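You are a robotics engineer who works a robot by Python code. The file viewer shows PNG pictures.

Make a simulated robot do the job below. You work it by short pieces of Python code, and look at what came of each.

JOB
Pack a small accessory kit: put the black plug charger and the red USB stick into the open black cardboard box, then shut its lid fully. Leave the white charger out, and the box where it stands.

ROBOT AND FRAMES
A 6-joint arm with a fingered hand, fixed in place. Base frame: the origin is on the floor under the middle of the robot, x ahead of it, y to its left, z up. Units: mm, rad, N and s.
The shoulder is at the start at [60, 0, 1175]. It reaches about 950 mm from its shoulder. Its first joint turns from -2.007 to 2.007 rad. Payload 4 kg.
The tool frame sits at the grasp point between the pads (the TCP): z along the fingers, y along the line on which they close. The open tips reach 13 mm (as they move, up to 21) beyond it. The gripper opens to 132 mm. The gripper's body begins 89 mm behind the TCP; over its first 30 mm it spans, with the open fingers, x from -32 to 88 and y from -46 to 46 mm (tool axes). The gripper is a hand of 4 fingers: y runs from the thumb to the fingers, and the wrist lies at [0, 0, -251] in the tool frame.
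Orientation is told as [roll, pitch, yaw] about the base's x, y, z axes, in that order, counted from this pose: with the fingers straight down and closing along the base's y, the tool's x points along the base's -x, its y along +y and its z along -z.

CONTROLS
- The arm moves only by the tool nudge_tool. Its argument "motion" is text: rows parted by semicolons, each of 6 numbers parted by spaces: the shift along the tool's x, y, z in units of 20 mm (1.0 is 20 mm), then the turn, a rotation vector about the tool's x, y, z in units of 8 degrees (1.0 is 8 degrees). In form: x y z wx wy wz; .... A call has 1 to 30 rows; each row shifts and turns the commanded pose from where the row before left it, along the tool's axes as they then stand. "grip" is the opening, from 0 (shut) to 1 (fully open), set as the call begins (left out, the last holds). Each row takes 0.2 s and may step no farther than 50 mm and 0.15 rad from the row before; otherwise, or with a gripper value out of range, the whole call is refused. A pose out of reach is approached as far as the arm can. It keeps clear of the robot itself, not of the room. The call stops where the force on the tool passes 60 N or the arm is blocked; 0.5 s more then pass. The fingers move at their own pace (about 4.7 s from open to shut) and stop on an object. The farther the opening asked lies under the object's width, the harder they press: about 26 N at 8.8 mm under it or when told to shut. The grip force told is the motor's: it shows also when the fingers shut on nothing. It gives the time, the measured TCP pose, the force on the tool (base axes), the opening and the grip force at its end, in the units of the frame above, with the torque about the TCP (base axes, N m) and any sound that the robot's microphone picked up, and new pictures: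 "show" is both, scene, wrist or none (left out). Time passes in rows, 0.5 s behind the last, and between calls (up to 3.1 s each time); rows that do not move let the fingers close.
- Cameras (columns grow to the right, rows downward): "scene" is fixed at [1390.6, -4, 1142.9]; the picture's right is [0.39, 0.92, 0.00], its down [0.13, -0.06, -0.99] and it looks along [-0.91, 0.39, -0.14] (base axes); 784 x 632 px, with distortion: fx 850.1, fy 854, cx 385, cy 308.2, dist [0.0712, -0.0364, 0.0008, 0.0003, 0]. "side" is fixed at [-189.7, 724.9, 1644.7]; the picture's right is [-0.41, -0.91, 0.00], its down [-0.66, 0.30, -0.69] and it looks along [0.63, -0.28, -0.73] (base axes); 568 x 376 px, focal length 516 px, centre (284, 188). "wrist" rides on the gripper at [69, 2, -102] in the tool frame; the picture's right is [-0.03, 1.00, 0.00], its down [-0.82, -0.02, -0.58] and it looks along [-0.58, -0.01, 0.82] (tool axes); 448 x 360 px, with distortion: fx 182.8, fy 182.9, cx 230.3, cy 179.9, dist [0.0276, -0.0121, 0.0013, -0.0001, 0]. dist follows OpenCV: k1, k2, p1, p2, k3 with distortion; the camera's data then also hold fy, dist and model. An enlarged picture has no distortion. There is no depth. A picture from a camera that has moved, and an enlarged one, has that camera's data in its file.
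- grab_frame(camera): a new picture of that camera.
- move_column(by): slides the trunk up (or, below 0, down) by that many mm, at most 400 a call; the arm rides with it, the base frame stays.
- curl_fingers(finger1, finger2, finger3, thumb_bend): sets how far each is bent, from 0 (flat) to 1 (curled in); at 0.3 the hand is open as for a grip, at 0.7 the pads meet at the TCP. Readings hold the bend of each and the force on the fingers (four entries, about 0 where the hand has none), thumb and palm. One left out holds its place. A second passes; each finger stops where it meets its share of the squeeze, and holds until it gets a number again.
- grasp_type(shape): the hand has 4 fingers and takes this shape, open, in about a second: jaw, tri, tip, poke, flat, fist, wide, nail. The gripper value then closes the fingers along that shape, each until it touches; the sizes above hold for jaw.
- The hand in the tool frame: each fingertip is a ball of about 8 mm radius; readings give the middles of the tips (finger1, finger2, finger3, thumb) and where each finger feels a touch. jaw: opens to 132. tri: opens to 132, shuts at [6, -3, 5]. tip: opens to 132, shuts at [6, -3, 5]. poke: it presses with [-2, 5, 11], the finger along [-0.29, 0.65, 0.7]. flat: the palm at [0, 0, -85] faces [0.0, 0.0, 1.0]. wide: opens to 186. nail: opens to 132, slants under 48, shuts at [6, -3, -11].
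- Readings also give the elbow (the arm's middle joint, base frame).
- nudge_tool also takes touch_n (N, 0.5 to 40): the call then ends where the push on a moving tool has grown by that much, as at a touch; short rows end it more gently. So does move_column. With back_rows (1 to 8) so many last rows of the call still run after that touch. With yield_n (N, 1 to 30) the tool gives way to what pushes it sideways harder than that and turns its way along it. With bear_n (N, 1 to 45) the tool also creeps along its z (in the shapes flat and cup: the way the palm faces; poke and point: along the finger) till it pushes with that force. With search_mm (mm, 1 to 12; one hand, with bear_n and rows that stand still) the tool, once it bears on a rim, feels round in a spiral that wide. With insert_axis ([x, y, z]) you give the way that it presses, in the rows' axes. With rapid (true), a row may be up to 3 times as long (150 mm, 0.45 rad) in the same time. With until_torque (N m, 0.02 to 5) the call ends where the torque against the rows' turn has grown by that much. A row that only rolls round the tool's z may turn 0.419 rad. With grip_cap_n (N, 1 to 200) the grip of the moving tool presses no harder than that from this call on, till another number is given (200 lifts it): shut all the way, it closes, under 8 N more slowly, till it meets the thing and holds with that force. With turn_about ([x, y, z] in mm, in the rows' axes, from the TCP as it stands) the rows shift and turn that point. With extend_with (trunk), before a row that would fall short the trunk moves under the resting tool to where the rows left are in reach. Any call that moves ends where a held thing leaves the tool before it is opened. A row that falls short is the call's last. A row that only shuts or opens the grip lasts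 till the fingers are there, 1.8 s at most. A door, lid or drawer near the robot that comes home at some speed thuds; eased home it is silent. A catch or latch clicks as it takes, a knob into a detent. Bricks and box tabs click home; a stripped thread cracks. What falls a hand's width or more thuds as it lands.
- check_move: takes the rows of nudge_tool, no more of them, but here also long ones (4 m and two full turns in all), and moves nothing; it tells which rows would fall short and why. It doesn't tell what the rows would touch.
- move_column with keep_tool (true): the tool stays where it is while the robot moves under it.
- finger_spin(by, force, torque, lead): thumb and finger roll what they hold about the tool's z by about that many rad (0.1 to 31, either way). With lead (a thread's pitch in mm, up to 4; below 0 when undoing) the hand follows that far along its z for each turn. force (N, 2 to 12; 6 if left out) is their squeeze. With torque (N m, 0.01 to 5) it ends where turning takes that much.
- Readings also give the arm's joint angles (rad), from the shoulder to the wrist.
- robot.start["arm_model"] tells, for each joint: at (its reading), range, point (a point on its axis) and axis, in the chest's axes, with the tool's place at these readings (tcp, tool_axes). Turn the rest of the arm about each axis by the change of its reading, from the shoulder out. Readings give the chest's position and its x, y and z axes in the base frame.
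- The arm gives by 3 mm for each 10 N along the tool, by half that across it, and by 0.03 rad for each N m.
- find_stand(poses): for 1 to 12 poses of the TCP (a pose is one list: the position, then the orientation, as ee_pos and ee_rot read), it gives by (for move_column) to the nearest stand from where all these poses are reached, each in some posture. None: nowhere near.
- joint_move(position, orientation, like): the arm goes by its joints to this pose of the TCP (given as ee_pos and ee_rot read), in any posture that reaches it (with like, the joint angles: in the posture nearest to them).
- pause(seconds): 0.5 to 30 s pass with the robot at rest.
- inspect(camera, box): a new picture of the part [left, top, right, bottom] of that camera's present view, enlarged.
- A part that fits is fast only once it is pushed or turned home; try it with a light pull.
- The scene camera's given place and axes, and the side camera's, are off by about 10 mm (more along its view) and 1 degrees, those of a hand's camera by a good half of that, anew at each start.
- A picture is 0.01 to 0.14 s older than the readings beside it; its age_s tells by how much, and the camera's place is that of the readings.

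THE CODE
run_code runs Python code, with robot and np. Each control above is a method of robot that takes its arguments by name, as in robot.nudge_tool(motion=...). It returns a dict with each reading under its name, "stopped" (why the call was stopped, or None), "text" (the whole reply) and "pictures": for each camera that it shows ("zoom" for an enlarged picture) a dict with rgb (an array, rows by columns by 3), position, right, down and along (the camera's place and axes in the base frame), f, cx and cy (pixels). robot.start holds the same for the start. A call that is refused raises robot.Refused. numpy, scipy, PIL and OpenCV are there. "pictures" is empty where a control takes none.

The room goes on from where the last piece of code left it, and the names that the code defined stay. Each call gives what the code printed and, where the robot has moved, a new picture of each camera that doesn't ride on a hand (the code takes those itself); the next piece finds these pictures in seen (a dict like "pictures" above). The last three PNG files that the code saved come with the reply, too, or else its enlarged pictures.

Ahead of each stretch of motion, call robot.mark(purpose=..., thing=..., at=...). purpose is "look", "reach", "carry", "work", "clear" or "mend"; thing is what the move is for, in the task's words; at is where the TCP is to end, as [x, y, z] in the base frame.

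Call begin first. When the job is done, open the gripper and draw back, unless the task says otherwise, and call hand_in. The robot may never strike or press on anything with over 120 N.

Request:
begin()

```text
The code runs in /workdir/runs/start0.
t: 0.0
ee_pos: [439.5, 103.9, 1134.8]
ee_rot: [0.0, -0.001, 0.0]
contact_force: [0.2, -0.5, -0.1]
moment: [0.02, 0.0, -0.03]
gripper_width: 132.2
gripper_force: 0.2
shape: jaw
bend: [0.3, 0.3, 0.3, 0.3]
finger forces: [0.1, 0.0, 0.0, 0.0, 0.1, 0.0]
fingertips: [[17.0, 74.1, 4.7], [-17.7, 74.3, 5.3], [-17.8, -74.5, 4.9], [18.3, -74.2, 5.2]]
joint angles: [-0.267, 0.255, 0.0, 1.983, 0.0, 0.904, -1.304]
elbow: [190.0, 33.2, 1542.6]
trunk travel left (down, up): [-882.0, 108.0]
chest position: [0.0, 0.3, 1174.9]
chest axes: [[1.0, 0.0, 0.0], [0.0, 1.0, 0.0], [0.0, 0.0, 1.0]]
at 0 s; pictures: scene, side
```

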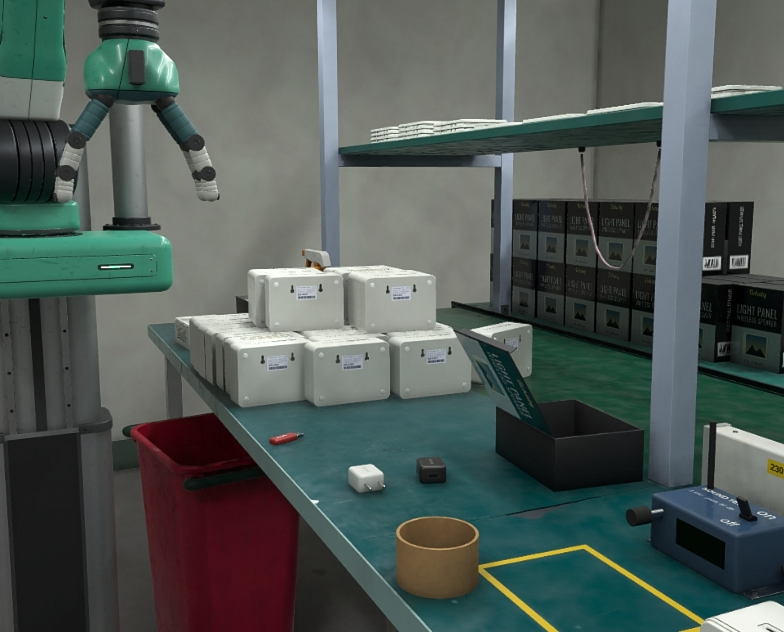

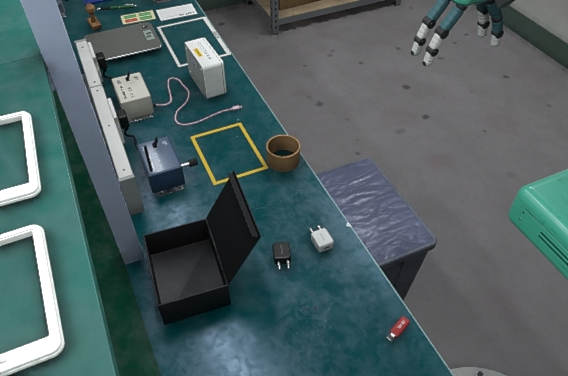

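```python
print(robot.start.keys())
print(robot.start['arm_model'])
for k,v in robot.start['pictures'].items():
    print(k,{a:b for a,b in v.items() if a!='rgb'})
from PIL import Image
def save(p,n): Image.fromarray(p['rgb']).save(n)
z1=robot.inspect(camera='scene',box=[430,310,670,500])['pictures']['zoom']
z2=robot.inspect(camera='side',box=[130,160,350,330])['pictures']['zoom']
z3=robot.grab_frame(camera='wrist')['pictures']['wrist']
for z in (z1,z2,z3): print({a:b for a,b in z.items() if a!='rgb'}, z['rgb'].shape)
save(z1,'a.png');save(z2,'b.png');save(z3,'c.png')
```

```text
dict_keys(['stopped', 'text', 't', 'ee_pos', 'ee_rot', 'contact_force', 'moment', 'gripper_width', 'gripper_force', 'shape', 'bend', 'finger forces', 'fingertips', 'joint angles', 'elbow', 'trunk travel left (down, up)', 'chest position', 'chest axes', 'pictures', 'arm_model'])
{'at': [-0.26634, 0.25447, 0.0, 1.98217, -0.00017, 0.90495, -1.30446], 'range': [[-1.95477, 1.95477], [-0.31416, 2.70526], [0.0, 0.0], [0.03491, 2.56563], [-2.86234, 2.86234], [-2.00713, 2.00713], [-3.00197, 3.00197]], 'point': [[60.0, 0.0, -100.0], [60.0, 0.0, 0.0], [88.4, 7.7, 113.2], [189.5, 35.3, 367.9], [284.5, 61.2, 337.9], [439.4, 103.5, 211.8], [439.4, 103.5, 141.8]], 'axis': [[0.0, 0.0, -1.0], [-0.2632, 0.9648, 0.0], [0.0, 0.0, 0.0], [-0.2632, 0.9648, 0.0], [0.7587, 0.2069, -0.6178], [-0.2632, 0.9647, -0.0001], [0.0, -0.0001, -1.0]], 'slides': [False, False, False, False, False, False, False], 'tcp': [439.4, 103.5, -39.5], 'tool_axes': [[-1.0, 0.0, 0.0], [0.0, 1.0, -0.0001], [0.0, -0.0001, -1.0]]}
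scene {'position': array([1390.6,   -4. , 1142.9]), 'right': array([0.3916, 0.9201, 0.    ]), 'down': array([ 0.1316, -0.056 , -0.9897]), 'along': array([-0.9107,  0.3876, -0.143 ]), 'f': 850.1, 'cx': 385.0, 'cy': 308.2, 'fy': 854.0, 'dist': array([ 0.0712, -0.0364,  0.0008,  0.0003,  0.    ]), 'model': 'radial', 'age_s': 0.079}
wrist {'position': array([ 370.7,  105. , 1236.9]), 'right': array([ 2.460e-02,  9.997e-01, -1.000e-04]), 'down': array([ 0.8162, -0.0201,  0.5773]), 'along': array([ 0.5772, -0.0142, -0.8165]), 'f': 182.8, 'cx': 230.3, 'cy': 179.9, 'fy': 182.9, 'dist': array([ 0.0276, -0.0121,  0.0013, -0.0001,  0.    ]), 'model': 'radial', 'age_s': 0.044}
side {'position': array([-189.7,  724.9, 1644.7]), 'right': array([-0.4121, -0.9111,  0.    ]), 'down': array([-0.6625,  0.2997, -0.6865]), 'along': array([ 0.6255, -0.2829, -0.7271]), 'f': 516.5, 'cx': 284.0, 'cy': 188.0, 'age_s': 0.081}
{'position': array([1390.6,   -4. , 1142.9]), 'right': array([0.3916, 0.9201, 0.    ]), 'down': array([ 0.1316, -0.056 , -0.9897]), 'along': array([-0.9107,  0.3876, -0.143 ]), 'f': 2799.3, 'cx': -147.5, 'cy': 2.2, 'age_s': 0.079} (636, 784, 3)
{'position': array([-189.7,  724.9, 1644.7]), 'right': array([-0.4121, -0.9111,  0.    ]), 'down': array([-0.6625,  0.2997, -0.6865]), 'along': array([ 0.6255, -0.2829, -0.7271]), 'f': 1142.4, 'cx': 381.3, 'cy': 61.9, 'age_s': 0.081} (376, 568, 3)
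{'position': array([ 370.7,  105. , 1236.9]), 'right': array([ 2.460e-02,  9.997e-01, -1.000e-04]), 'down': array([ 0.8162, -0.0201,  0.5773]), 'along': array([ 0.5772, -0.0142, -0.8165]), 'f': 182.8, 'cx': 230.3, 'cy': 179.9, 'fy': 182.9, 'dist': array([ 0.0276, -0.0121,  0.0013, -0.0001,  0.    ]), 'model': 'radial', 'age_s': 0.044} (360, 448, 3)
at 0 s; pictures: a.png, b.png, c.png
```

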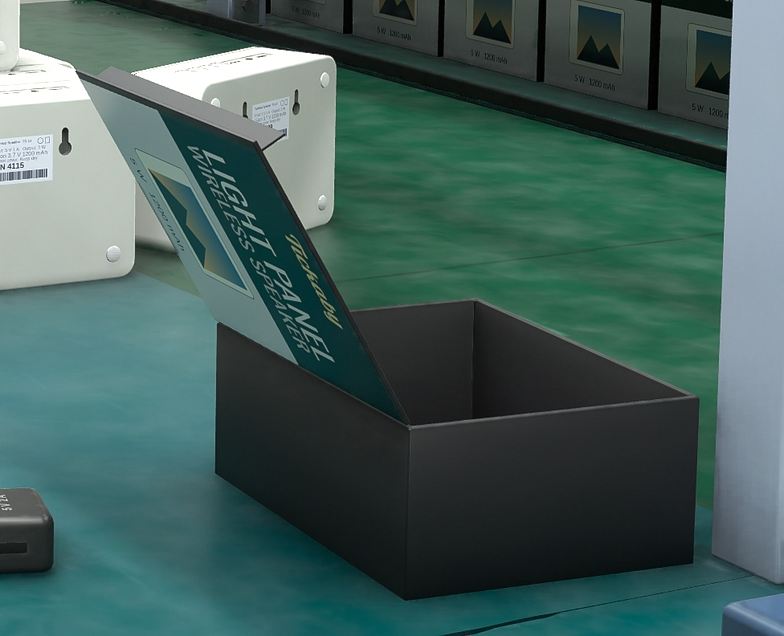

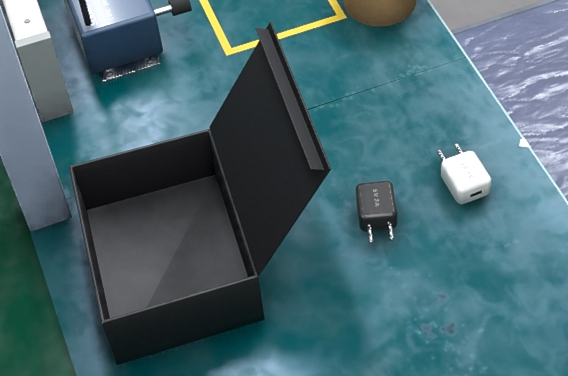

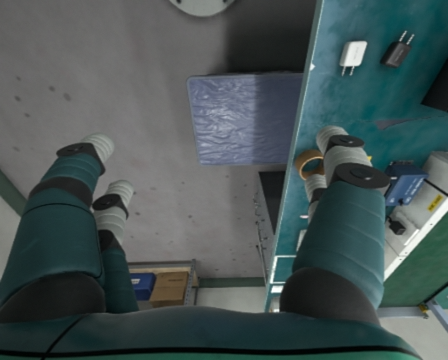

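```python
import cv2
Z={}
Z['box_s']=z1;Z['box_d']=z2;Z['w0']=z3
Z['ch_s']=robot.inspect(camera='scene',box=[335,420,465,525])['pictures']['zoom']
Z['ch_d']=robot.inspect(camera='side',box=[255,215,350,278])['pictures']['zoom']
Z['us_s']=robot.inspect(camera='scene',box=[222,388,352,493])['pictures']['zoom']
Z['us_d']=robot.inspect(camera='side',box=[350,298,445,361])['pictures']['zoom']
save(Z['ch_s'],'a.png');save(Z['ch_d'],'b.png');save(Z['us_s'],'c.png')
```

```text
at 0 s; pictures: a.png, b.png, c.png
```

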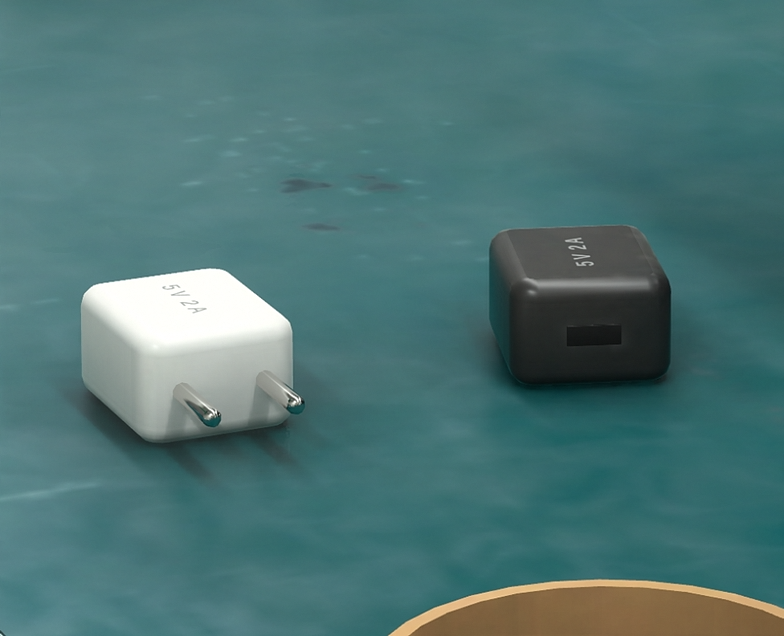

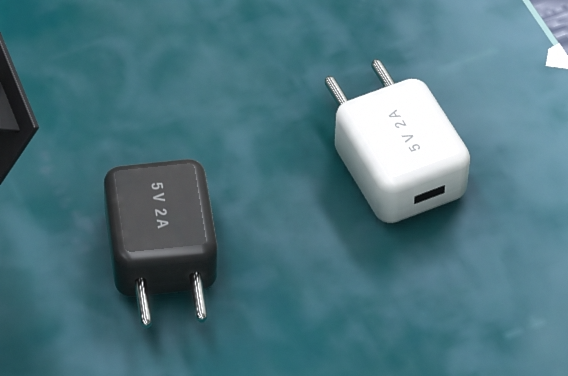

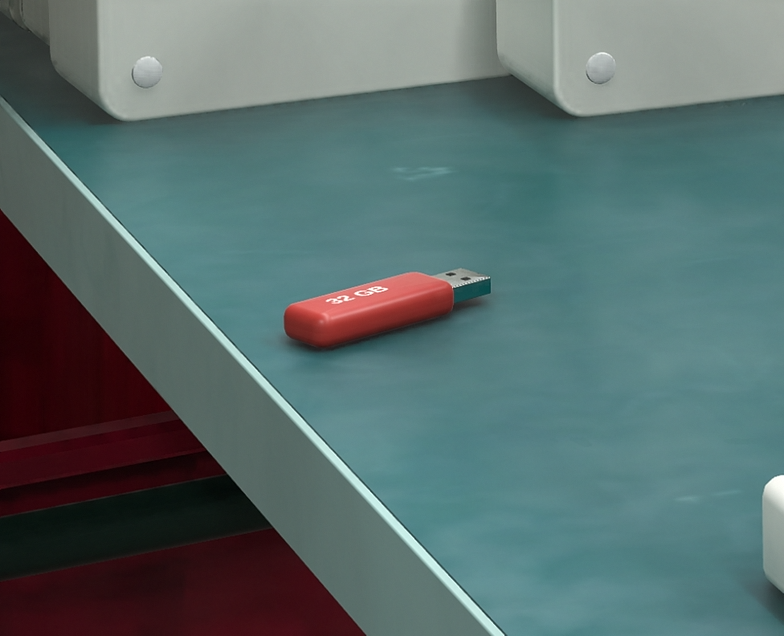

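```python
Z['ch_w']=robot.inspect(camera='wrist',box=[320,10,448,115])['pictures']['zoom']
save(Z['us_d'],'a.png');save(Z['ch_w'],'b.png')
Z['hand_s']=robot.inspect(camera='scene',box=[0,0,280,226])['pictures']['zoom']
save(Z['hand_s'],'c.png')
```

```text
at 0 s; pictures: a.png, b.png, c.png
```

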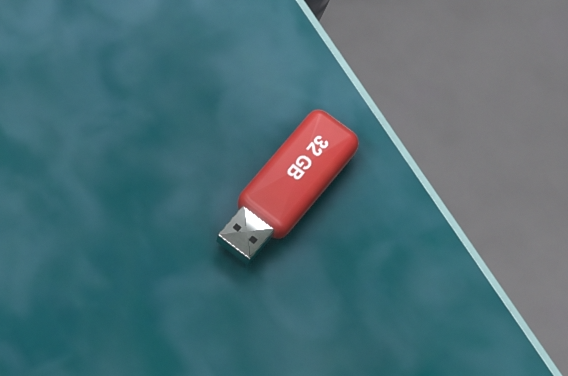

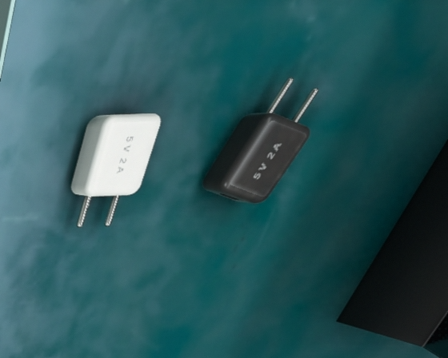

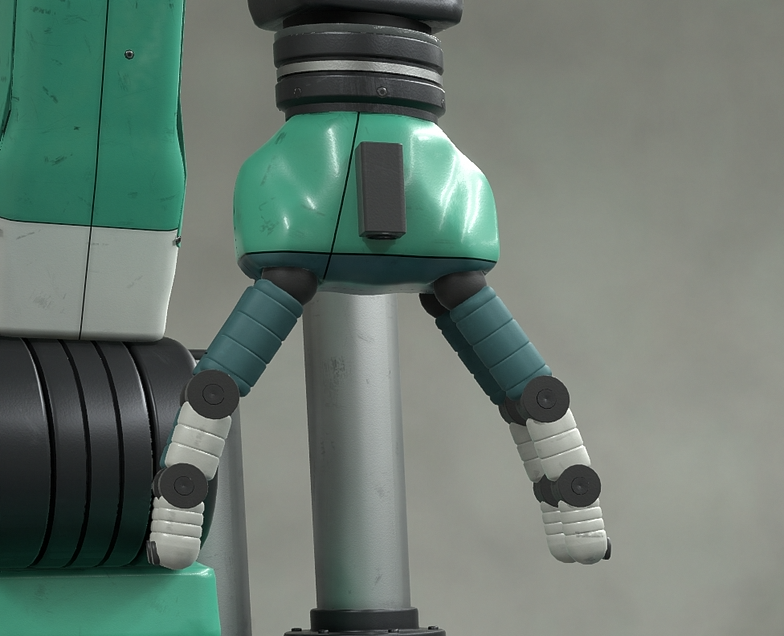

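```python
from scipy.spatial.transform import Rotation as Rot
np.set_printoptions(precision=1,suppress=True,linewidth=150)
def ray(p,u,v):
    x=(u-p['cx'])/p['f']; y=(v-p['cy'])/p.get('fy',p['f'])
    if 'dist' in p:
        K=np.array([[p['f'],0,p['cx']],[0,p['fy'],p['cy']],[0,0,1]])
        x,y=cv2.undistortPoints(np.array([[[u,v]]],float),K,np.array(p['dist']))[0,0]
    d=np.array(p['along'])+x*np.array(p['right'])+y*np.array(p['down'])
    return np.array(p['position'],float),d/np.linalg.norm(d)
def proj(p,X):
    d=np.array(X,float)-p['position']
    x=d@p['right']/(d@p['along']); y=d@p['down']/(d@p['along'])
    if 'dist' in p:
        k1,k2,p1,p2,k3=p['dist']; r2=x*x+y*y; s=1+k1*r2+k2*r2*r2
        x,y=x*s+2*p1*x*y+p2*(r2+2*x*x), y*s+p1*(r2+2*y*y)+2*p2*x*y
    return np.array([p['cx']+p['f']*x,p['cy']+p.get('fy',p['f'])*y])
def tri(*obs):
    A=np.zeros((3,3));b=np.zeros(3);rs=[]
    for p,u,v in obs:
        o,d=ray(p,u,v);M=np.eye(3)-np.outer(d,d);A+=M;b+=M@o;rs.append((o,M))
    X=np.linalg.solve(A,b)
    return X,np.array([np.linalg.norm(M@(X-o)) for o,M in rs])
def onz(p,u,v,z):
    o,d=ray(p,u,v);return o+d*(z-o[2])/d[2]
M={
'blk_txt':[('ch_s',580,251),('ch_d',159,206),('ch_w',267,161)],
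'wht_txt':[('ch_s',184,299),('ch_d',403,131),('ch_w',125,155)],
'wht_pinA':[('ch_s',212,418),('ch_d',377,63),('ch_w',79.5,225)],
'wht_pinB':[('ch_s',296,405),('ch_d',329,79),('ch_w',108,224)],
'blk_pinA':[('ch_d',202,317),('ch_w',291,80)],
'blk_pinB':[('ch_d',147,322),('ch_w',316,90)],
'usb_txt':[('us_s',357,295),('us_d',308,157)],
'usb_h1':[('us_s',451,274),('us_d',252,240)],
'usb_h2':[('us_s',466,278.5),('us_d',237,228)],
'box_h+x':[('box_s',410,427),('box_d',211,130)],
'box_h-x':[('box_s',218,323),('box_d',258,276)],
'box_f+x':[('box_s',699,397),('box_d',71,166)],
'box_f-x':[('box_s',476,299),('box_d',104,322)],
'box_b_h-x':[('box_s',216,473),('box_d',264,319),('ch_w',336,321)],
'lid+x':[('box_s',258,146),('box_d',259,38)],
'lid-x':[('box_s',76,71),('box_d',329,170)],
}
for k,o in M.items():
    print(k,*tri(*[(Z[a],u,v) for a,u,v in o]))
Z['hand_d']=robot.inspect(camera='side',box=[395,0,520,83])['pictures']['zoom']
Z['lid_d']=robot.inspect(camera='side',box=[180,165,305,248])['pictures']['zoom']
Z['lid_s']=robot.inspect(camera='scene',box=[440,315,570,420])['pictures']['zoom']
save(Z['hand_d'],'a.png');save(Z['lid_d'],'b.png');save(Z['lid_s'],'c.png')
```

```text
blk_txt [397.5 469.2 773.6] [15.9  6.  13.7]
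wht_txt [391.3 377.  774.6] [15.7  5.9 13. ]
wht_pinA [431.  367.  762.7] [16.1  6.4 13.1]
wht_pinB [431.2 386.2 762.7] [15.8  6.4 13.2]
blk_pinA [354.5 462.9 760.9] [6. 6.]
blk_pinB [359.9 480.9 761. ] [6.3 6.3]
usb_txt [158.6 336.7 764.3] [10. 10.]
usb_h1 [143.  366.6 761.8] [9.8 9.8]
usb_h2 [148.4 368.8 761.8] [10. 10.]
box_h+x [509.1 594.5 824. ] [9.8 9.8]
box_h-x [339.4 609.5 823.5] [9.2 9.2]
box_f+x [522.2 723.5 823.6] [9.2 9.2]
box_f-x [351.3 738.4 823. ] [9.2 9.2]
box_b_h-x [419.7 581.8 748.7] [33.4 72.2 74. ]
lid+x [492.8 538.8 936.9] [5.4 5.4]
lid-x [331.5 542.6 940.6] [8. 8.]
at 0 s; pictures: a.png, b.png, c.png
```

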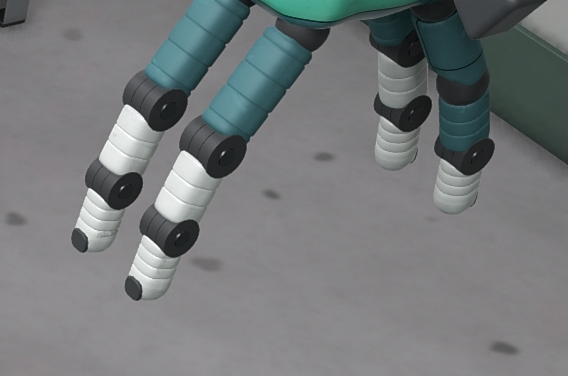

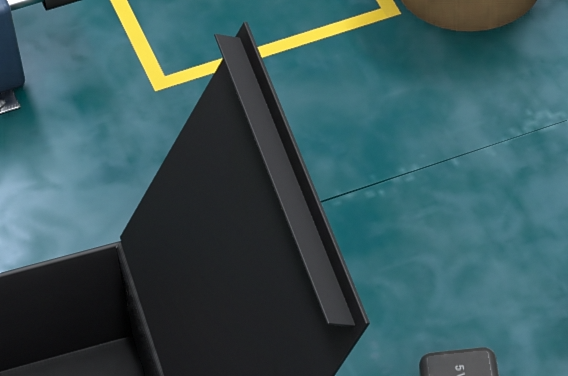

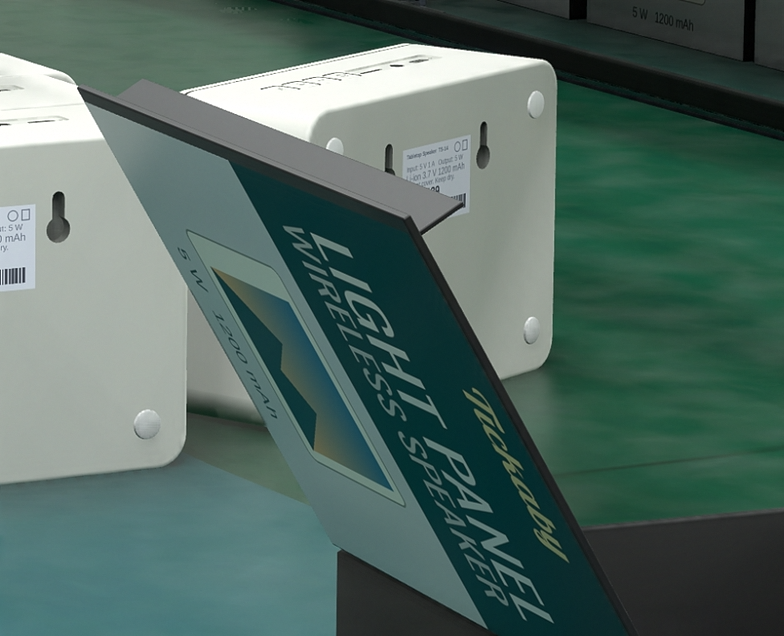

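```python
Z['yel_s']=robot.inspect(camera='scene',box=[380,470,700,632])['pictures']['zoom']
Z['yel_d']=robot.inspect(camera='side',box=[130,90,320,215])['pictures']['zoom']
Z['fin_w']=robot.inspect(camera='wrist',box=[40,60,400,350])['pictures']['zoom']
save(Z['yel_s'],'a.png');save(Z['yel_d'],'b.png');save(Z['fin_w'],'c.png')
R0=np.diag([-1.,1,-1])
def Rof(rot): return Rot.from_euler('xyz',rot).as_matrix()@R0
def tips(r): return np.array(r['ee_pos'])+np.array(r['fingertips'])@Rof(r['ee_rot']).T
for k in ('hand_s','hand_d','fin_w'):
    print(k,[proj(Z[k],t) for t in tips(robot.start)])
```

```text
hand_s [array([543.9, 548.8]), array([561.7, 551.4]), array([145.1, 552.6]), array([142.2, 552.2])]
hand_d [array([129.3, 296.9]), array([ 78.1, 253.5]), array([378.2, 171.4]), array([434.7, 214.9])]
fin_w [array([383.1, 107.6]), array([363. , 160.7]), array([115.6, 166. ]), array([ 93.3, 111.4])]
at 0 s; pictures: a.png, b.png, c.png
```

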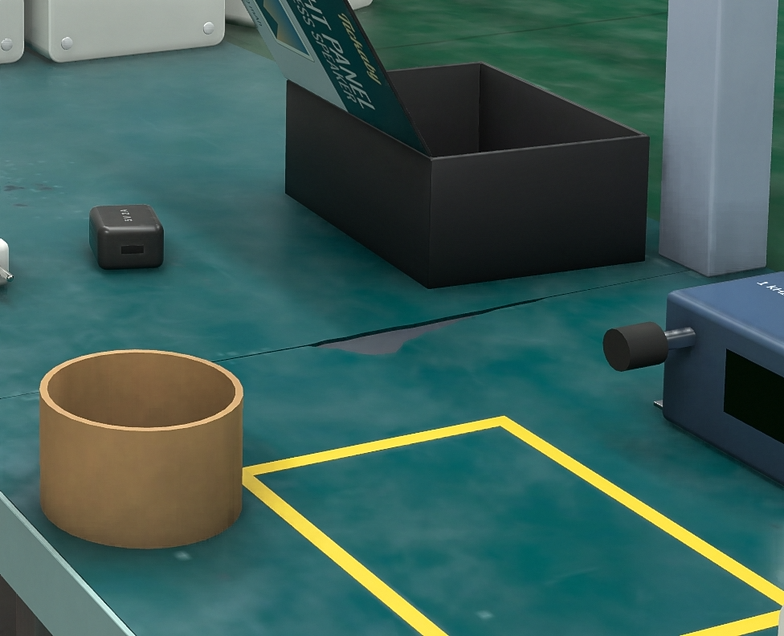

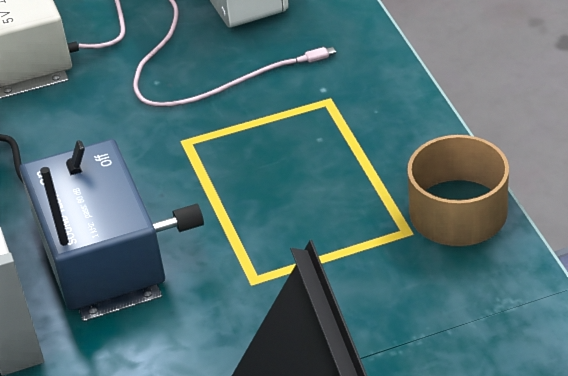

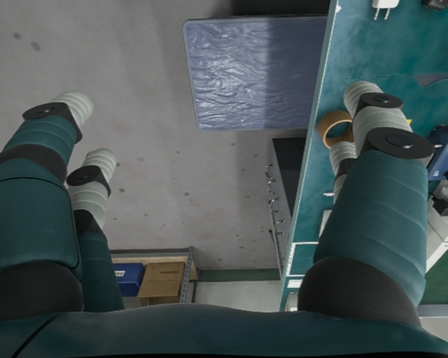

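```python
from scipy.optimize import least_squares
for k in Z:
    Z[k]['cam']={'s':'scene','d':'side','w':'wrist'}[k[-1]] if k!='w0' else 'wrist'
M['box_b_h-x']=[('box_s',216,473),('box_d',264,319)]
M['box_b_h+x']=[('box_s',406,599),('ch_w',336,321)]
M['lid+x']=[('lid_s',411,217),('lid_d',245,22)]
M['lid-x']=[('lid_s',79,87),('lid_d',368,323)]
M['flap+x']=[('lid_s',464,203),('lid_d',215,35)]
M['flap-x']=[('lid_s',143,79),('lid_d',328,324)]
M['yelA']=[('yel_s',505,416),('yel_d',251,285)]
M['yelAi']=[('yel_s',500,426),('yel_d',257,274)]
M['yelBi']=[('yel_s',259,476),('yel_d',400,230)]
M['spot']=[('yel_s',486,615),('yel_d',322,140)]
tp=tips(robot.start)
KN=[('hand_s',586,545,tp[1],3),('hand_s',566,544,tp[0],4),('hand_s',177,549,tp[2],3),
('hand_d',152,283,tp[0],3),('hand_d',95,236,tp[1],3),('hand_d',394,153,tp[2],3),('hand_d',453,196,tp[3],3),
('fin_w',361,99,tp[0],3),('fin_w',76,108,tp[3],3),('fin_w',101,163,tp[2],3),('fin_w',345,157,tp[1],3)]
CAM=['scene','side','wrist']
def corr(p,c):
    A=np.array([p['right'],p['down'],p['along']]).T
    u,_,vt=np.linalg.svd(A);A=u@vt
    B=A@Rot.from_rotvec(c[3:]).as_matrix()
    q=dict(p);q['position']=np.array(p['position'])+A@c[:3];q['right'],q['down'],q['along']=B.T
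    return q
def BA(extra=None,verbose=True):
    names=list(M)
    X0=[tri(*[(Z[o[0]],o[1],o[2]) for o in M[k]])[0] for k in names]
    def res(x,det=False):
        C={c:x[6*i:6*i+6] for i,c in enumerate(CAM)}
        P=dict(zip(names,x[18:].reshape(-1,3)))
        Q={k:corr(p,C[p['cam']]) for k,p in Z.items()}
        r=[C['scene']/[10,10,15,.0175,.0175,.0175],C['side']/[10,10,15,.0175,.0175,.0175],C['wrist']/[6,6,8,.01,.01,.01]]
        for k in names:
            for a,u,v in M[k]:
                e=proj(Q[a],P[k])-[u,v]; r.append(e/1.5)
                if det and np.abs(e).max()>2.5: print('res',k,a,e)
        for a,u,v,X,s in KN:
            e=proj(Q[a],X)-[u,v]; r.append(e/s)
            if det and np.abs(e).max()>2.5: print('known',a,e)
        for grp in (['box_h+x','box_h-x','box_f+x','box_f-x'],['yelA','yelAi','yelBi','spot','box_b_h-x','box_b_h+x'],['lid+x','lid-x']):
            z=np.array([P[g][2] for g in grp]); r.append((z-z.mean())/0.7)
        if extra: r.append(np.array(extra(P)))
        if det: return C,P,Q
        return np.concatenate(r)
    s=least_squares(res,np.r_[np.zeros(18),np.ravel(X0)],x_scale=np.r_[[10,10,10,.01,.01,.01]*3,np.ones(3*len(names))*10],loss='soft_l1',f_scale=2)
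    C,P,Q=res(s.x,True)
    sd=np.sqrt(np.diag(np.linalg.inv(s.jac.T@s.jac)))[18:].reshape(-1,3)
    if verbose:
        for c in C: print(c,C[c][:3],np.degrees(C[c][3:]).round(2).tolist())
        for k,d in zip(P,sd): print(k,P[k],d)
    return C,P,Q
C,P,Q=BA()
```

```text
known hand_d [-4.2 -3.1]
known fin_w [ 0.3 -2.7]
scene [-6.9  6.1 -7.3] [0.09, -0.1, 0.39]
side [-4.6  1.5 -6.8] [-0.36, -0.26, 0.1]
wrist [ 8.7  2.1 -1.7] [-0.43, 0.37, 0.57]
blk_txt [396.6 475.7 771. ] [2.5 2.7 2.7]
wht_txt [390.6 382.7 770.9] [2.2 2.2 2.6]
wht_pinA [430.7 372.8 758.8] [2.1 2.2 2.6]
wht_pinB [430.9 392.  758.9] [2.2 2.3 2.7]
blk_pinA [355.5 478.3 759. ] [2.6 2.8 2.9]
blk_pinB [361.1 496.4 759.4] [2.7 2.9 2.9]
usb_txt [153.4 336.1 756.2] [2.6 2.4 2.7]
usb_h1 [137.5 366.3 753.7] [2.8 2.6 2.8]
usb_h2 [142.9 368.6 753.7] [2.8 2.6 2.7]
box_h+x [503.  599.9 816.7] [3.2 3.5 2.8]
box_h-x [332.8 613.5 816.6] [3.3 3.4 2.8]
box_f+x [515.5 730.3 816.5] [3.7 4.3 3. ]
box_f-x [344.  744.2 816.5] [3.8 4.1 3. ]
box_b_h-x [332.4 613.7 746.8] [3.4 3.5 3.1]
lid+x [499.5 531.  935.6] [2.8 2.8 2.1]
lid-x [326.6 544.7 935.4] [2.9 2.8 2. ]
box_b_h+x [503.6 599.6 746.8] [3.1 3.7 3.1]
flap+x [496.2 545.6 936.8] [2.8 2.9 2.1]
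flap-x [331.3 559.3 937. ] [3.  2.9 2.1]
yelA [654.  538.5 746.7] [3.1 3.6 3.1]
yelAi [662.6 529.8 746.9] [3.1 3.6 3.1]
yelBi [663.1 406.8 746.8] [2.8 2.9 3. ]
spot [796.8 425.7 746.6] [3.2 3.5 3.1]
at 0 s; pictures: none, as the robot has not moved
```

```python
Z['S']=dict(robot.start['pictures']['scene'],cam='scene');Z['D']=dict(robot.start['pictures']['side'],cam='side')
Q={k:corr(p,C[p['cam']]) for k,p in Z.items()}
T=747
print('post',[onz(Q['yel_s'],u,v,T) for u,v in [(659,256),(707,276),(766,268)]])
def ony(p,u,v,y):
    o,d=ray(p,u,v);return o+d*(y-o[1])/d[1]
yy=onz(Q['yel_s'],659,256,T)[1]
print('shelf front edge',[ony(Q['S'],u,v,yy) for u,v in [(340,149),(340,166),(662,108),(662,120),(325,200)]])
print('cable',[ony(Q['S'],u,v,y) for u,v in [(582,150),(615,268),(658,146)] for y in (yy,yy+100)])
print('stack',[onz(Q['S'],u,v,T) for u,v in [(240,407),(315,406),(388,399),(470,391),(530,377)]])
print('edge',[onz(Q['us_d'],u,v,T) for u,v in [(304,0),(562,374)]])
print('usb body',[onz(Q['us_d'],u,v,T+6) for u,v in [(316,105),(363,139),(281,242),(235,203)]],[onz(Q['us_d'],u,v,T+6.7) for u,v in [(218,235),(250,259)]])
print('blk top',[onz(Q['ch_d'],u,v,T+21) for u,v in [(104,165),(204,159),(217,254),(113,263)]])
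print('blk s',[onz(Q['ch_s'],u,v,T+21) for u,v in [(511,288),(672,283),(640,228),(488,235)]])
Z['sh_s']=dict(robot.inspect(camera='scene',box=[300,0,784,390])['pictures']['zoom'],cam='scene')
save(Z['sh_s'],'a.png')
Image.fromarray(Z['D']['rgb']).resize((1136,752),Image.LANCZOS).save('b.png')
```

```text
post [array([513.6, 741.7, 747. ]), array([549.1, 743.9, 747. ]), array([552.2, 781.1, 747. ])]
shelf front edge [array([-674. ,  741.7, 1231. ]), array([-675.9,  741.7, 1188.8]), array([ 512.4,  741.7, 1231.2]), array([ 513.4,  741.7, 1216.5]), array([-797.8,  741.7, 1101.8])]
cable [array([ 348.2,  741.7, 1186.6]), array([ 209.5,  841.7, 1193.1]), array([ 431.7,  741.7, 1022.9]), array([ 304.1,  841.7, 1007.7]), array([ 508.2,  741.7, 1184.7]), array([ 390.7,  841.7, 1190.9])]
stack [array([-84.6, 328.2, 747. ]), array([-34. , 453.1, 747. ]), array([-25.7, 593.1, 747. ]), array([-17.5, 761.7, 747. ]), array([-73.5, 932.5, 747. ])]
edge [array([206.2, 301.4, 747. ]), array([ 63.6, 301.5, 747. ])]
usb body [array([169.2, 322. , 753. ]), array([152.7, 315. , 753. ]), array([133.4, 358.2, 753. ]), array([150.6, 364.2, 753. ])] [array([143.3, 375.1, 753.7]), array([132.3, 370.4, 753.7])]
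blk top [array([423. , 485.7, 768. ]), array([410.7, 452.2, 768. ]), array([371.5, 465.2, 768. ]), array([383. , 499.6, 768. ])]
blk s [array([405.1, 454.5, 768. ]), array([416.6, 488.5, 768. ]), array([379. , 499.5, 768. ]), array([369.4, 465.6, 768. ])]
at 0 s; pictures: a.png, b.png
```

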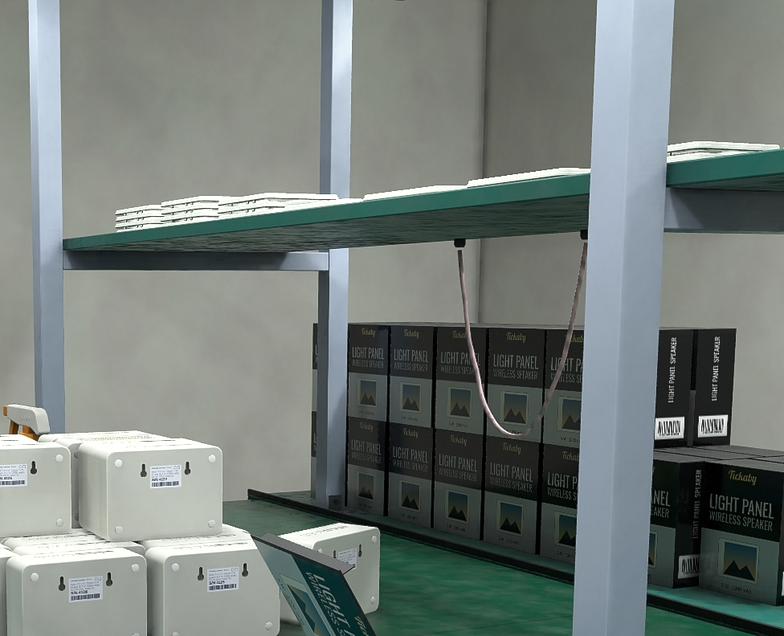

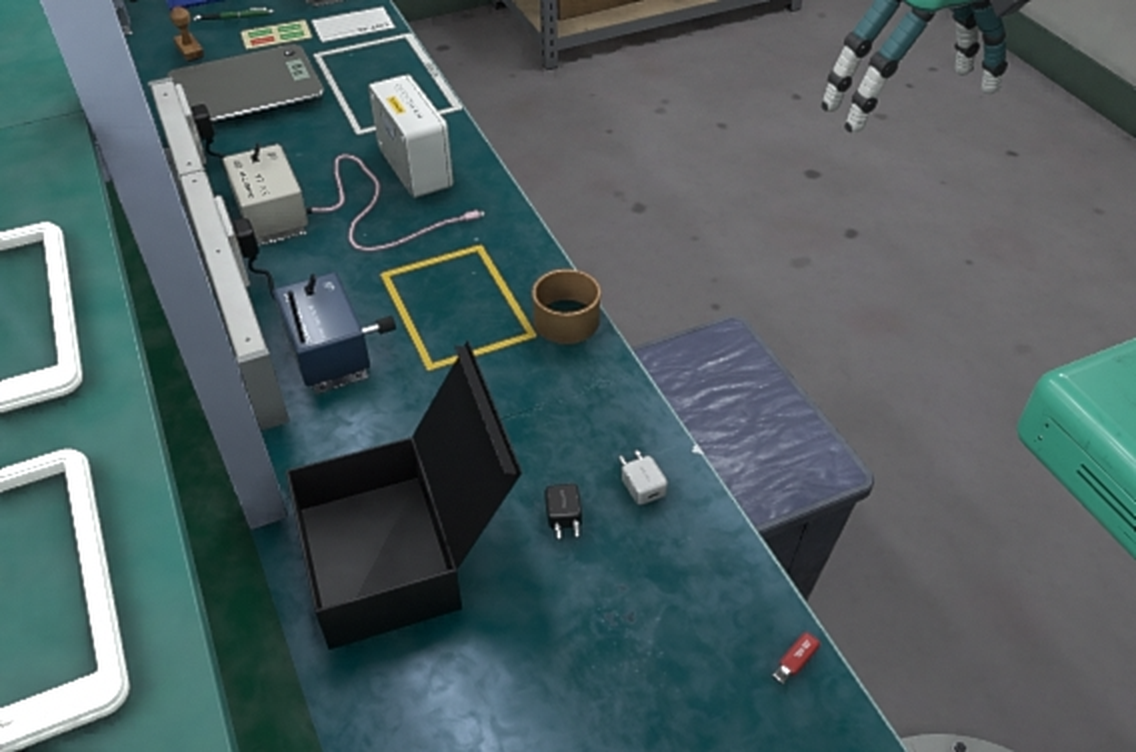

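```python
AM=robot.start['arm_model']
def fk(q,cz):
    Rm=np.eye(3);t=np.zeros(3);pts=[];Rs=[]
    for i in range(7):
        a=np.array(AM['axis'][i],float);p=np.array(AM['point'][i],float)
        pts.append(Rm@p+t)
        if np.linalg.norm(a)>0:
            Ri=Rot.from_rotvec(a/np.linalg.norm(a)*(q[i]-AM['at'][i])).as_matrix()
            t=t+Rm@(p-Ri@p);Rm=Rm@Ri
        Rs.append(Rm)
    o=np.array([0,0,cz])
    return Rm@AM['tcp']+t+o,Rm@np.array(AM['tool_axes']).T,np.array(pts)+o,Rs
def ik(p,R,cz,q0=None):
    idx=[0,1,3,4,5,6];lo,hi=np.array(AM['range'])[idx].T
    if q0 is None: q0=[-1.1,0.9,0,1.2,0,0.9,0.5]
    def full(x):
        q=np.zeros(7);q[idx]=x;return q
    def f(x):
        a,b,_,_=fk(full(x),cz);return np.r_[a-p,300*Rot.from_matrix(b@R.T).as_rotvec()]
    s=least_squares(f,np.clip(np.array(q0)[idx],lo+1e-4,hi-1e-4),bounds=(lo,hi))
    return full(s.x),np.linalg.norm(s.fun)
def ori(yaw,lean=0,az=90):
    # yaw about z, then lean so that the fingers point toward azimuth az
    a=np.radians(az)
    return Rot.from_rotvec(np.radians(lean)*np.array([np.sin(a),-np.cos(a),0])).as_matrix()@Rof([0,0,np.radians(yaw)])
def rpy(R): return Rot.from_matrix(R@R0.T).as_euler('xyz')
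print('shelf edge from side',[onz(Q['D'],u,v,1231) for u,v in [(50,90),(118,374)]])
print('platform',[onz(Q['D'],u,v,1060) for u,v in [(512,205),(522,186),(566,170),(566,255)]])
for cz in (1175,1100,1060):
  for lean in (15,20,25,30):
    for p in ([390,690,765],[430,690,765]):
        R=ori(-95,lean,70);q,e=ik(np.array(p),R,cz);w=p-251*R[:,2]
        print(cz,lean,p,'err %.1f'%e,'wrist',w,'d %.0f'%np.linalg.norm(w-[60,0,cz]),np.round(q,2).tolist())
print(robot.find_stand(poses=[[397,476,770,*rpy(ori(-17))],[153,336,745,*rpy(ori(-66))],[410,690,765,*rpy(ori(-95,25,70))],[425,720,830,*rpy(ori(-95,40,70))]])['text'])
```

```text
shelf edge from side [array([ 458.1,  786.3, 1231. ]), array([  27.6,  785.1, 1231. ])]
platform [array([ 134.2,  210.1, 1060. ]), array([ 158.7,  169.1, 1060. ]), array([ 157. ,   80.5, 1060. ]), array([  30.9,  205. , 1060. ])]
1175 15 [390, 690, 765] err 20.8 wrist [ 367.8  629.  1007.4] d 720 [-1.12, 1.72, 0.0, 0.22, 0.03, 0.91, 1.19]
1175 15 [430, 690, 765] err 35.5 wrist [ 407.8  629.  1007.4] d 738 [-1.07, 1.72, 0.0, 0.22, 0.05, 0.88, 1.13]
1175 20 [390, 690, 765] err 5.9 wrist [ 360.6  609.3 1000.9] d 701 [-1.11, 1.73, 0.0, 0.22, 0.05, 0.84, 1.17]
1175 20 [430, 690, 765] err 20.8 wrist [ 400.6  609.3 1000.9] d 719 [-1.06, 1.73, 0.0, 0.22, 0.07, 0.81, 1.11]
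1175 25 [390, 690, 765] err 0.0 wrist [353.7 590.3 992.5] d 684 [-1.11, 1.6, 0.0, 0.56, 0.09, 0.55, 1.13]
1175 25 [430, 690, 765] err 6.7 wrist [393.7 590.3 992.5] d 702 [-1.06, 1.74, 0.0, 0.22, 0.1, 0.74, 1.08]
1175 30 [390, 690, 765] err 0.0 wrist [347.1 572.1 982.4] d 668 [-1.11, 1.53, 0.0, 0.77, 0.18, 0.33, 1.04]
1175 30 [430, 690, 765] err 0.0 wrist [387.1 572.1 982.4] d 687 [-1.05, 1.63, 0.0, 0.52, 0.18, 0.48, 1.0]
1100 15 [390, 690, 765] err 9.6 wrist [ 367.8  629.  1007.4] d 706 [-1.12, 1.61, 0.0, 0.22, 0.03, 1.03, 1.19]
1100 15 [430, 690, 765] err 24.2 wrist [ 407.8  629.  1007.4] d 725 [-1.07, 1.61, 0.0, 0.22, 0.05, 1.01, 1.14]
1100 20 [390, 690, 765] err 0.0 wrist [ 360.6  609.3 1000.9] d 687 [-1.11, 1.49, 0.0, 0.52, 0.05, 0.79, 1.17]
1100 20 [430, 690, 765] err 8.8 wrist [ 400.6  609.3 1000.9] d 705 [-1.06, 1.62, 0.0, 0.22, 0.07, 0.94, 1.12]
1100 25 [390, 690, 765] err 0.0 wrist [353.7 590.3 992.5] d 668 [-1.11, 1.4, 0.0, 0.77, 0.09, 0.54, 1.13]
1100 25 [430, 690, 765] err 0.0 wrist [393.7 590.3 992.5] d 687 [-1.06, 1.5, 0.0, 0.52, 0.11, 0.69, 1.07]
1100 30 [390, 690, 765] err 0.0 wrist [347.1 572.1 982.4] d 651 [-1.11, 1.35, 0.0, 0.94, 0.17, 0.34, 1.05]
1100 30 [430, 690, 765] err 0.0 wrist [387.1 572.1 982.4] d 669 [-1.05, 1.42, 0.0, 0.76, 0.19, 0.45, 0.99]
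1060 15 [390, 690, 765] err 6.3 wrist [ 367.8  629.  1007.4] d 702 [-1.12, 1.55, 0.0, 0.22, 0.03, 1.1, 1.19]
1060 15 [430, 690, 765] err 20.8 wrist [ 407.8  629.  1007.4] d 721 [-1.07, 1.55, 0.0, 0.22, 0.05, 1.07, 1.14]
1060 20 [390, 690, 765] err 0.0 wrist [ 360.6  609.3 1000.9] d 682 [-1.11, 1.4, 0.0, 0.6, 0.05, 0.8, 1.17]
1060 20 [430, 690, 765] err 5.1 wrist [ 400.6  609.3 1000.9] d 701 [-1.06, 1.56, 0.0, 0.22, 0.06, 1.01, 1.12]
1060 25 [390, 690, 765] err 0.0 wrist [353.7 590.3 992.5] d 663 [-1.11, 1.31, 0.0, 0.83, 0.09, 0.57, 1.13]
1060 25 [430, 690, 765] err 0.0 wrist [393.7 590.3 992.5] d 681 [-1.06, 1.41, 0.0, 0.61, 0.11, 0.7, 1.08]
1060 30 [390, 690, 765] err 0.0 wrist [347.1 572.1 982.4] d 645 [-1.11, 1.26, 0.0, 0.99, 0.16, 0.38, 1.06]
1060 30 [430, 690, 765] err 0.0 wrist [387.1 572.1 982.4] d 664 [-1.05, 1.33, 0.0, 0.82, 0.18, 0.48, 1.0]
by: None
at 0 s; pictures: scene, side
```

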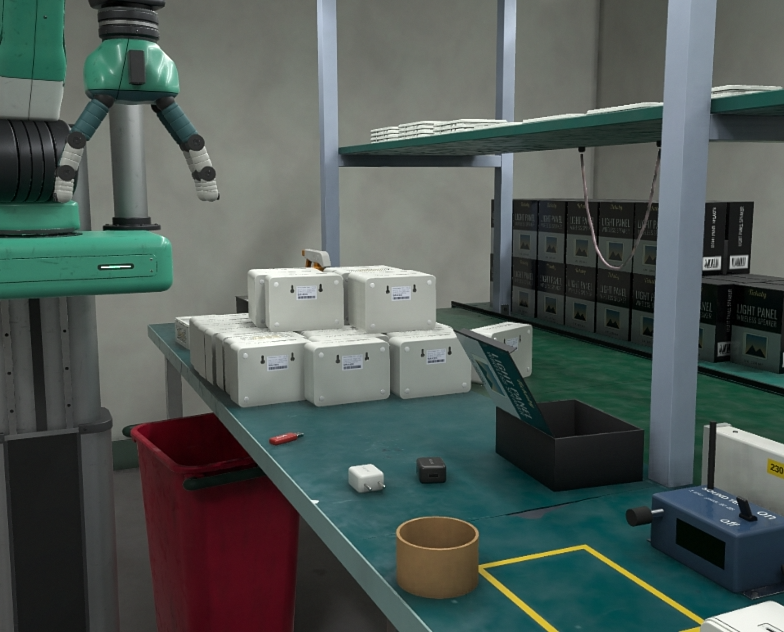

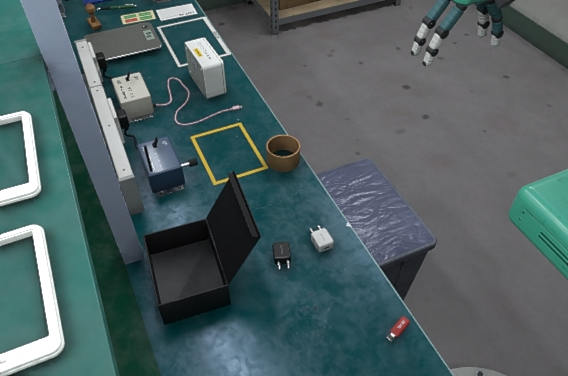

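```python
def fs(*pl): return robot.find_stand(poses=[[*map(float,p),*map(float,rpy(R))] for p,R in pl])['text']
print('chg',fs(([397,476,770],ori(-17))))
print('usb',fs(([153,336,745],ori(-66))))
for lean in (18,21,24,28):
    print('box',lean,[fs((p,ori(-95,lean,68))) for p in ([385,675,765],[390,690,765],[420,690,765])])
for lean in (30,35,40,50,60):
    print('lid',lean,fs(([425,720,830],ori(-95,lean,65))))
```

```text
chg by: -100.0
usb by: 0.0
box 18 ['by: None', 'by: None', 'by: None']
box 21 ['by: None', 'by: None', 'by: None']
box 24 ['by: -100.0', 'by: None', 'by: None']
box 28 ['by: -200.0', 'by: -200.0', 'by: None']
lid 30 by: None
lid 35 by: None
lid 40 by: -100.0
lid 50 by: -100.0
lid 60 by: -200.0
at 0 s; pictures: scene, side
```

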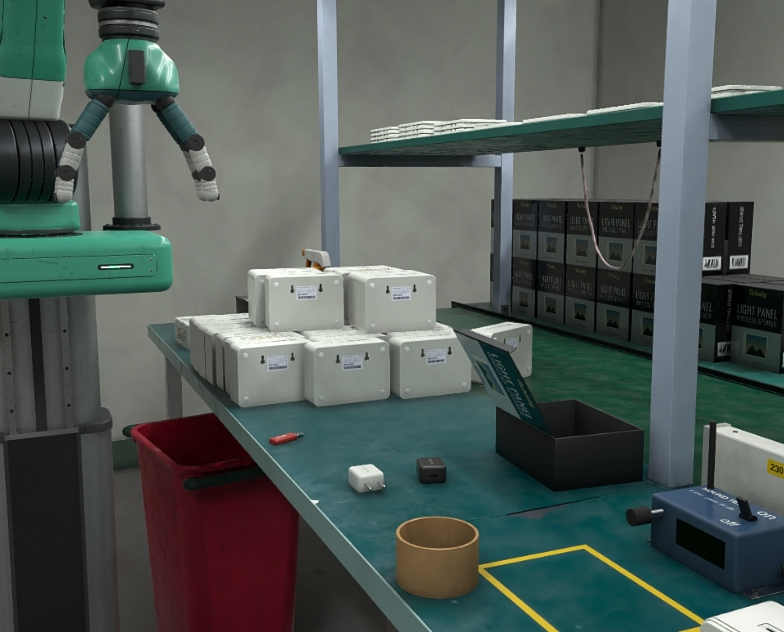

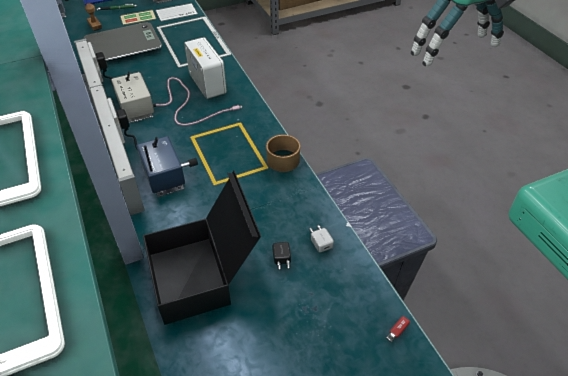

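```python
from scipy.spatial.transform import Slerp
last=robot.start
def cur(): return np.array(last['ee_pos'],float),Rof(last['ee_rot'])
def rows_of(poses,start=None):
    p,R=start or cur();out=[]
    for p2,R2 in poses:
        d=R.T@(np.array(p2)-p)/20;w=np.degrees(Rot.from_matrix(R.T@R2).as_rotvec())/8
        out.append(' '.join('%.4f'%v for v in np.r_[d,w]));p,R=np.array(p2,float),R2
    return '; '.join(out)
def chk(*poses):
    r=robot.check_move(motion=rows_of(poses));return r['text']
print(chk(([394,462,825],ori(-17)),([397,476,770],ori(-17))))
up=np.array([0,0,120])
for lean in (16,18,20,22,24,26):
    p=np.array([390,690,765])+up;R=ori(-95,lean,66)
    print(lean,'d=%.0f'%np.linalg.norm(p-251*R[:,2]-[60,0,1175]),chk(([394,462,825]+up,ori(-17)),(p-120*R[:,2],R),(p,R)))
```

```text
every row is in reach
fingertips at the last pose, as now bent (base frame): [[401.0, 552.0, 766.0], [435.0, 541.0, 766.0], [392.0, 400.0, 766.0], [358.0, 410.0, 766.0]]
16 d=697 every row is in reach
fingertips at the last pose, as now bent (base frame): [[465.0, 701.0, 892.0], [462.0, 666.0, 883.0], [316.0, 681.0, 870.0], [318.0, 715.0, 879.0]]
18 d=689 every row is in reach
fingertips at the last pose, as now bent (base frame): [[465.0, 701.0, 893.0], [462.0, 666.0, 883.0], [316.0, 681.0, 868.0], [318.0, 716.0, 879.0]]
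20 d=681 every row is in reach
fingertips at the last pose, as now bent (base frame): [[465.0, 700.0, 895.0], [462.0, 666.0, 883.0], [316.0, 682.0, 867.0], [318.0, 716.0, 879.0]]
22 d=673 every row is in reach
fingertips at the last pose, as now bent (base frame): [[464.0, 700.0, 896.0], [462.0, 666.0, 884.0], [316.0, 682.0, 866.0], [318.0, 716.0, 878.0]]
24 d=666 every row is in reach
fingertips at the last pose, as now bent (base frame): [[464.0, 700.0, 898.0], [462.0, 666.0, 884.0], [317.0, 683.0, 864.0], [319.0, 716.0, 878.0]]
26 d=658 every row is in reach
fingertips at the last pose, as now bent (base frame): [[464.0, 699.0, 899.0], [462.0, 667.0, 884.0], [317.0, 684.0, 863.0], [319.0, 717.0, 878.0]]
at 0 s; pictures: scene, side
```

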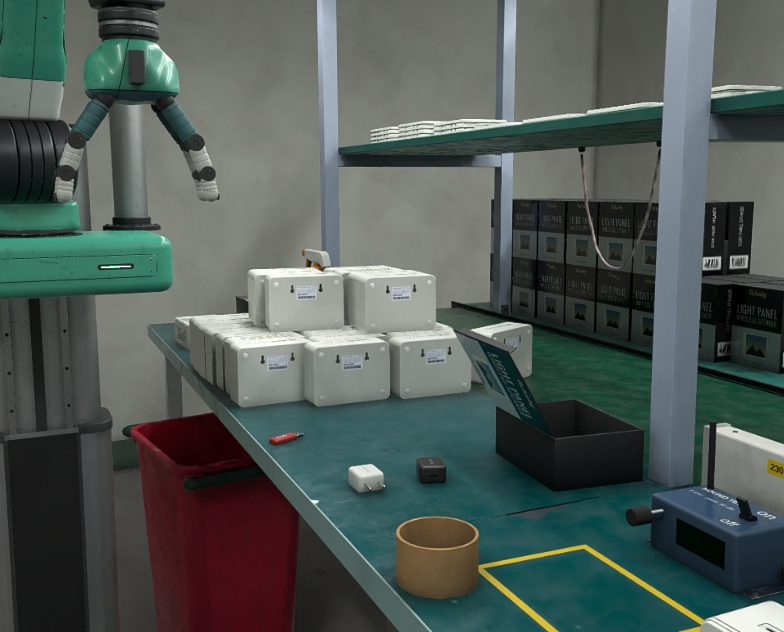

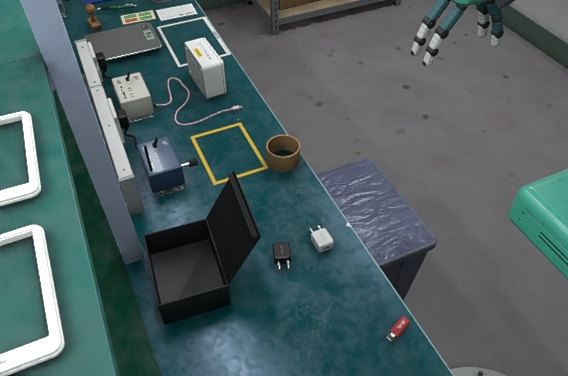

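```python
from scipy.interpolate import CubicSpline,PchipInterpolator
def path(wps,step=32,rstep=0.11,start=None,n=None):
    p,R=start or cur()
    ps=np.array([p]+[np.array(w[0],float) for w in wps]);Rs=[R]+[w[1] for w in wps]
    rv=np.array([Rot.from_matrix(x@R.T).as_rotvec() for x in Rs])
    seg=np.maximum(np.linalg.norm(np.diff(ps,axis=0),axis=1)/step,np.linalg.norm(np.diff(rv,axis=0),axis=1)/rstep)+1e-6
    s=np.r_[0,np.cumsum(seg)]
    fp=PchipInterpolator(s,ps);fr=PchipInterpolator(s,rv)
    n=n or int(np.ceil(s[-1]+1.5))
    v=np.minimum(1,np.minimum((np.arange(n)+1)/2.2,(n-np.arange(n))/2.8))
    u=np.cumsum(v)/v.sum()*s[-1]
    return [(fp(t),Rot.from_rotvec(fr(t)).as_matrix()@R) for t in u]
def brief(r):
    for k in ('t','stopped','ee_pos','ee_rot','contact_force','moment','gripper_width','gripper_force','finger forces','fingertips','joint angles','chest position'): print(k,r.get(k))
    for k in r:
        if k not in robot.start: print('*',k,r[k])
def run(poses,**kw):
    global last
    last=robot.nudge_tool(motion=rows_of(poses),**kw);brief(last);return last
def snap(name,cam,box=None):
    p=robot.grab_frame(camera=cam)['pictures'][cam] if box is None else robot.inspect(camera=cam,box=[int(b) for b in box])['pictures']['zoom']
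    Z[name]=dict(p,cam=cam);Q[name]=corr(Z[name],C[cam]);return Z[name]
up=np.array([0,0,110])
t=chk(([250,400,850]+up,ori(-66)),([153,336,745]+up,ori(-66)));print(t)
assert t.startswith('every')
robot.mark(purpose='reach',thing='black plug charger',at=[397,476,772])
last=robot.move_column(by=-110);print(last['ee_pos'],last['chest position'])
run(path([([405,390,895],ori(-14)),([395,464,820],ori(-17))]),grip=62/132)
save(snap('w1','wrist'),'a.png')
```

```text
every row is in reach
fingertips at the last pose, as now bent (base frame): [[213.0, 382.0, 851.0], [228.0, 349.0, 851.0], [92.0, 289.0, 851.0], [78.0, 322.0, 851.0]]
[439.1, 103.5, 1026.1] [0.5, -0.0, 1064.2]
t 5.3
stopped None
ee_pos [393.5, 464.4, 818.4]
ee_rot [-0.002, 0.001, -0.295]
contact_force [-0.8, 0.1, -0.3]
moment [0.01, -0.02, -0.01]
gripper_width 61.7
gripper_force 0.1
finger forces [0.0, 0.0, 0.1, 0.1, 0.0, 0.1]
fingertips [[18.6, 38.8, 4.6], [-18.9, 38.8, 5.1], [-18.5, -39.1, 4.4], [17.8, -39.5, 5.4]]
joint angles [-0.948, 0.948, 0.0, 1.433, -0.002, 0.761, -0.325]
chest position [0.4, -0.0, 1064.2]
* joints allow a turn about the tool's z of [3.316, -2.618]
at 5 s; pictures: scene, side, a.png
```

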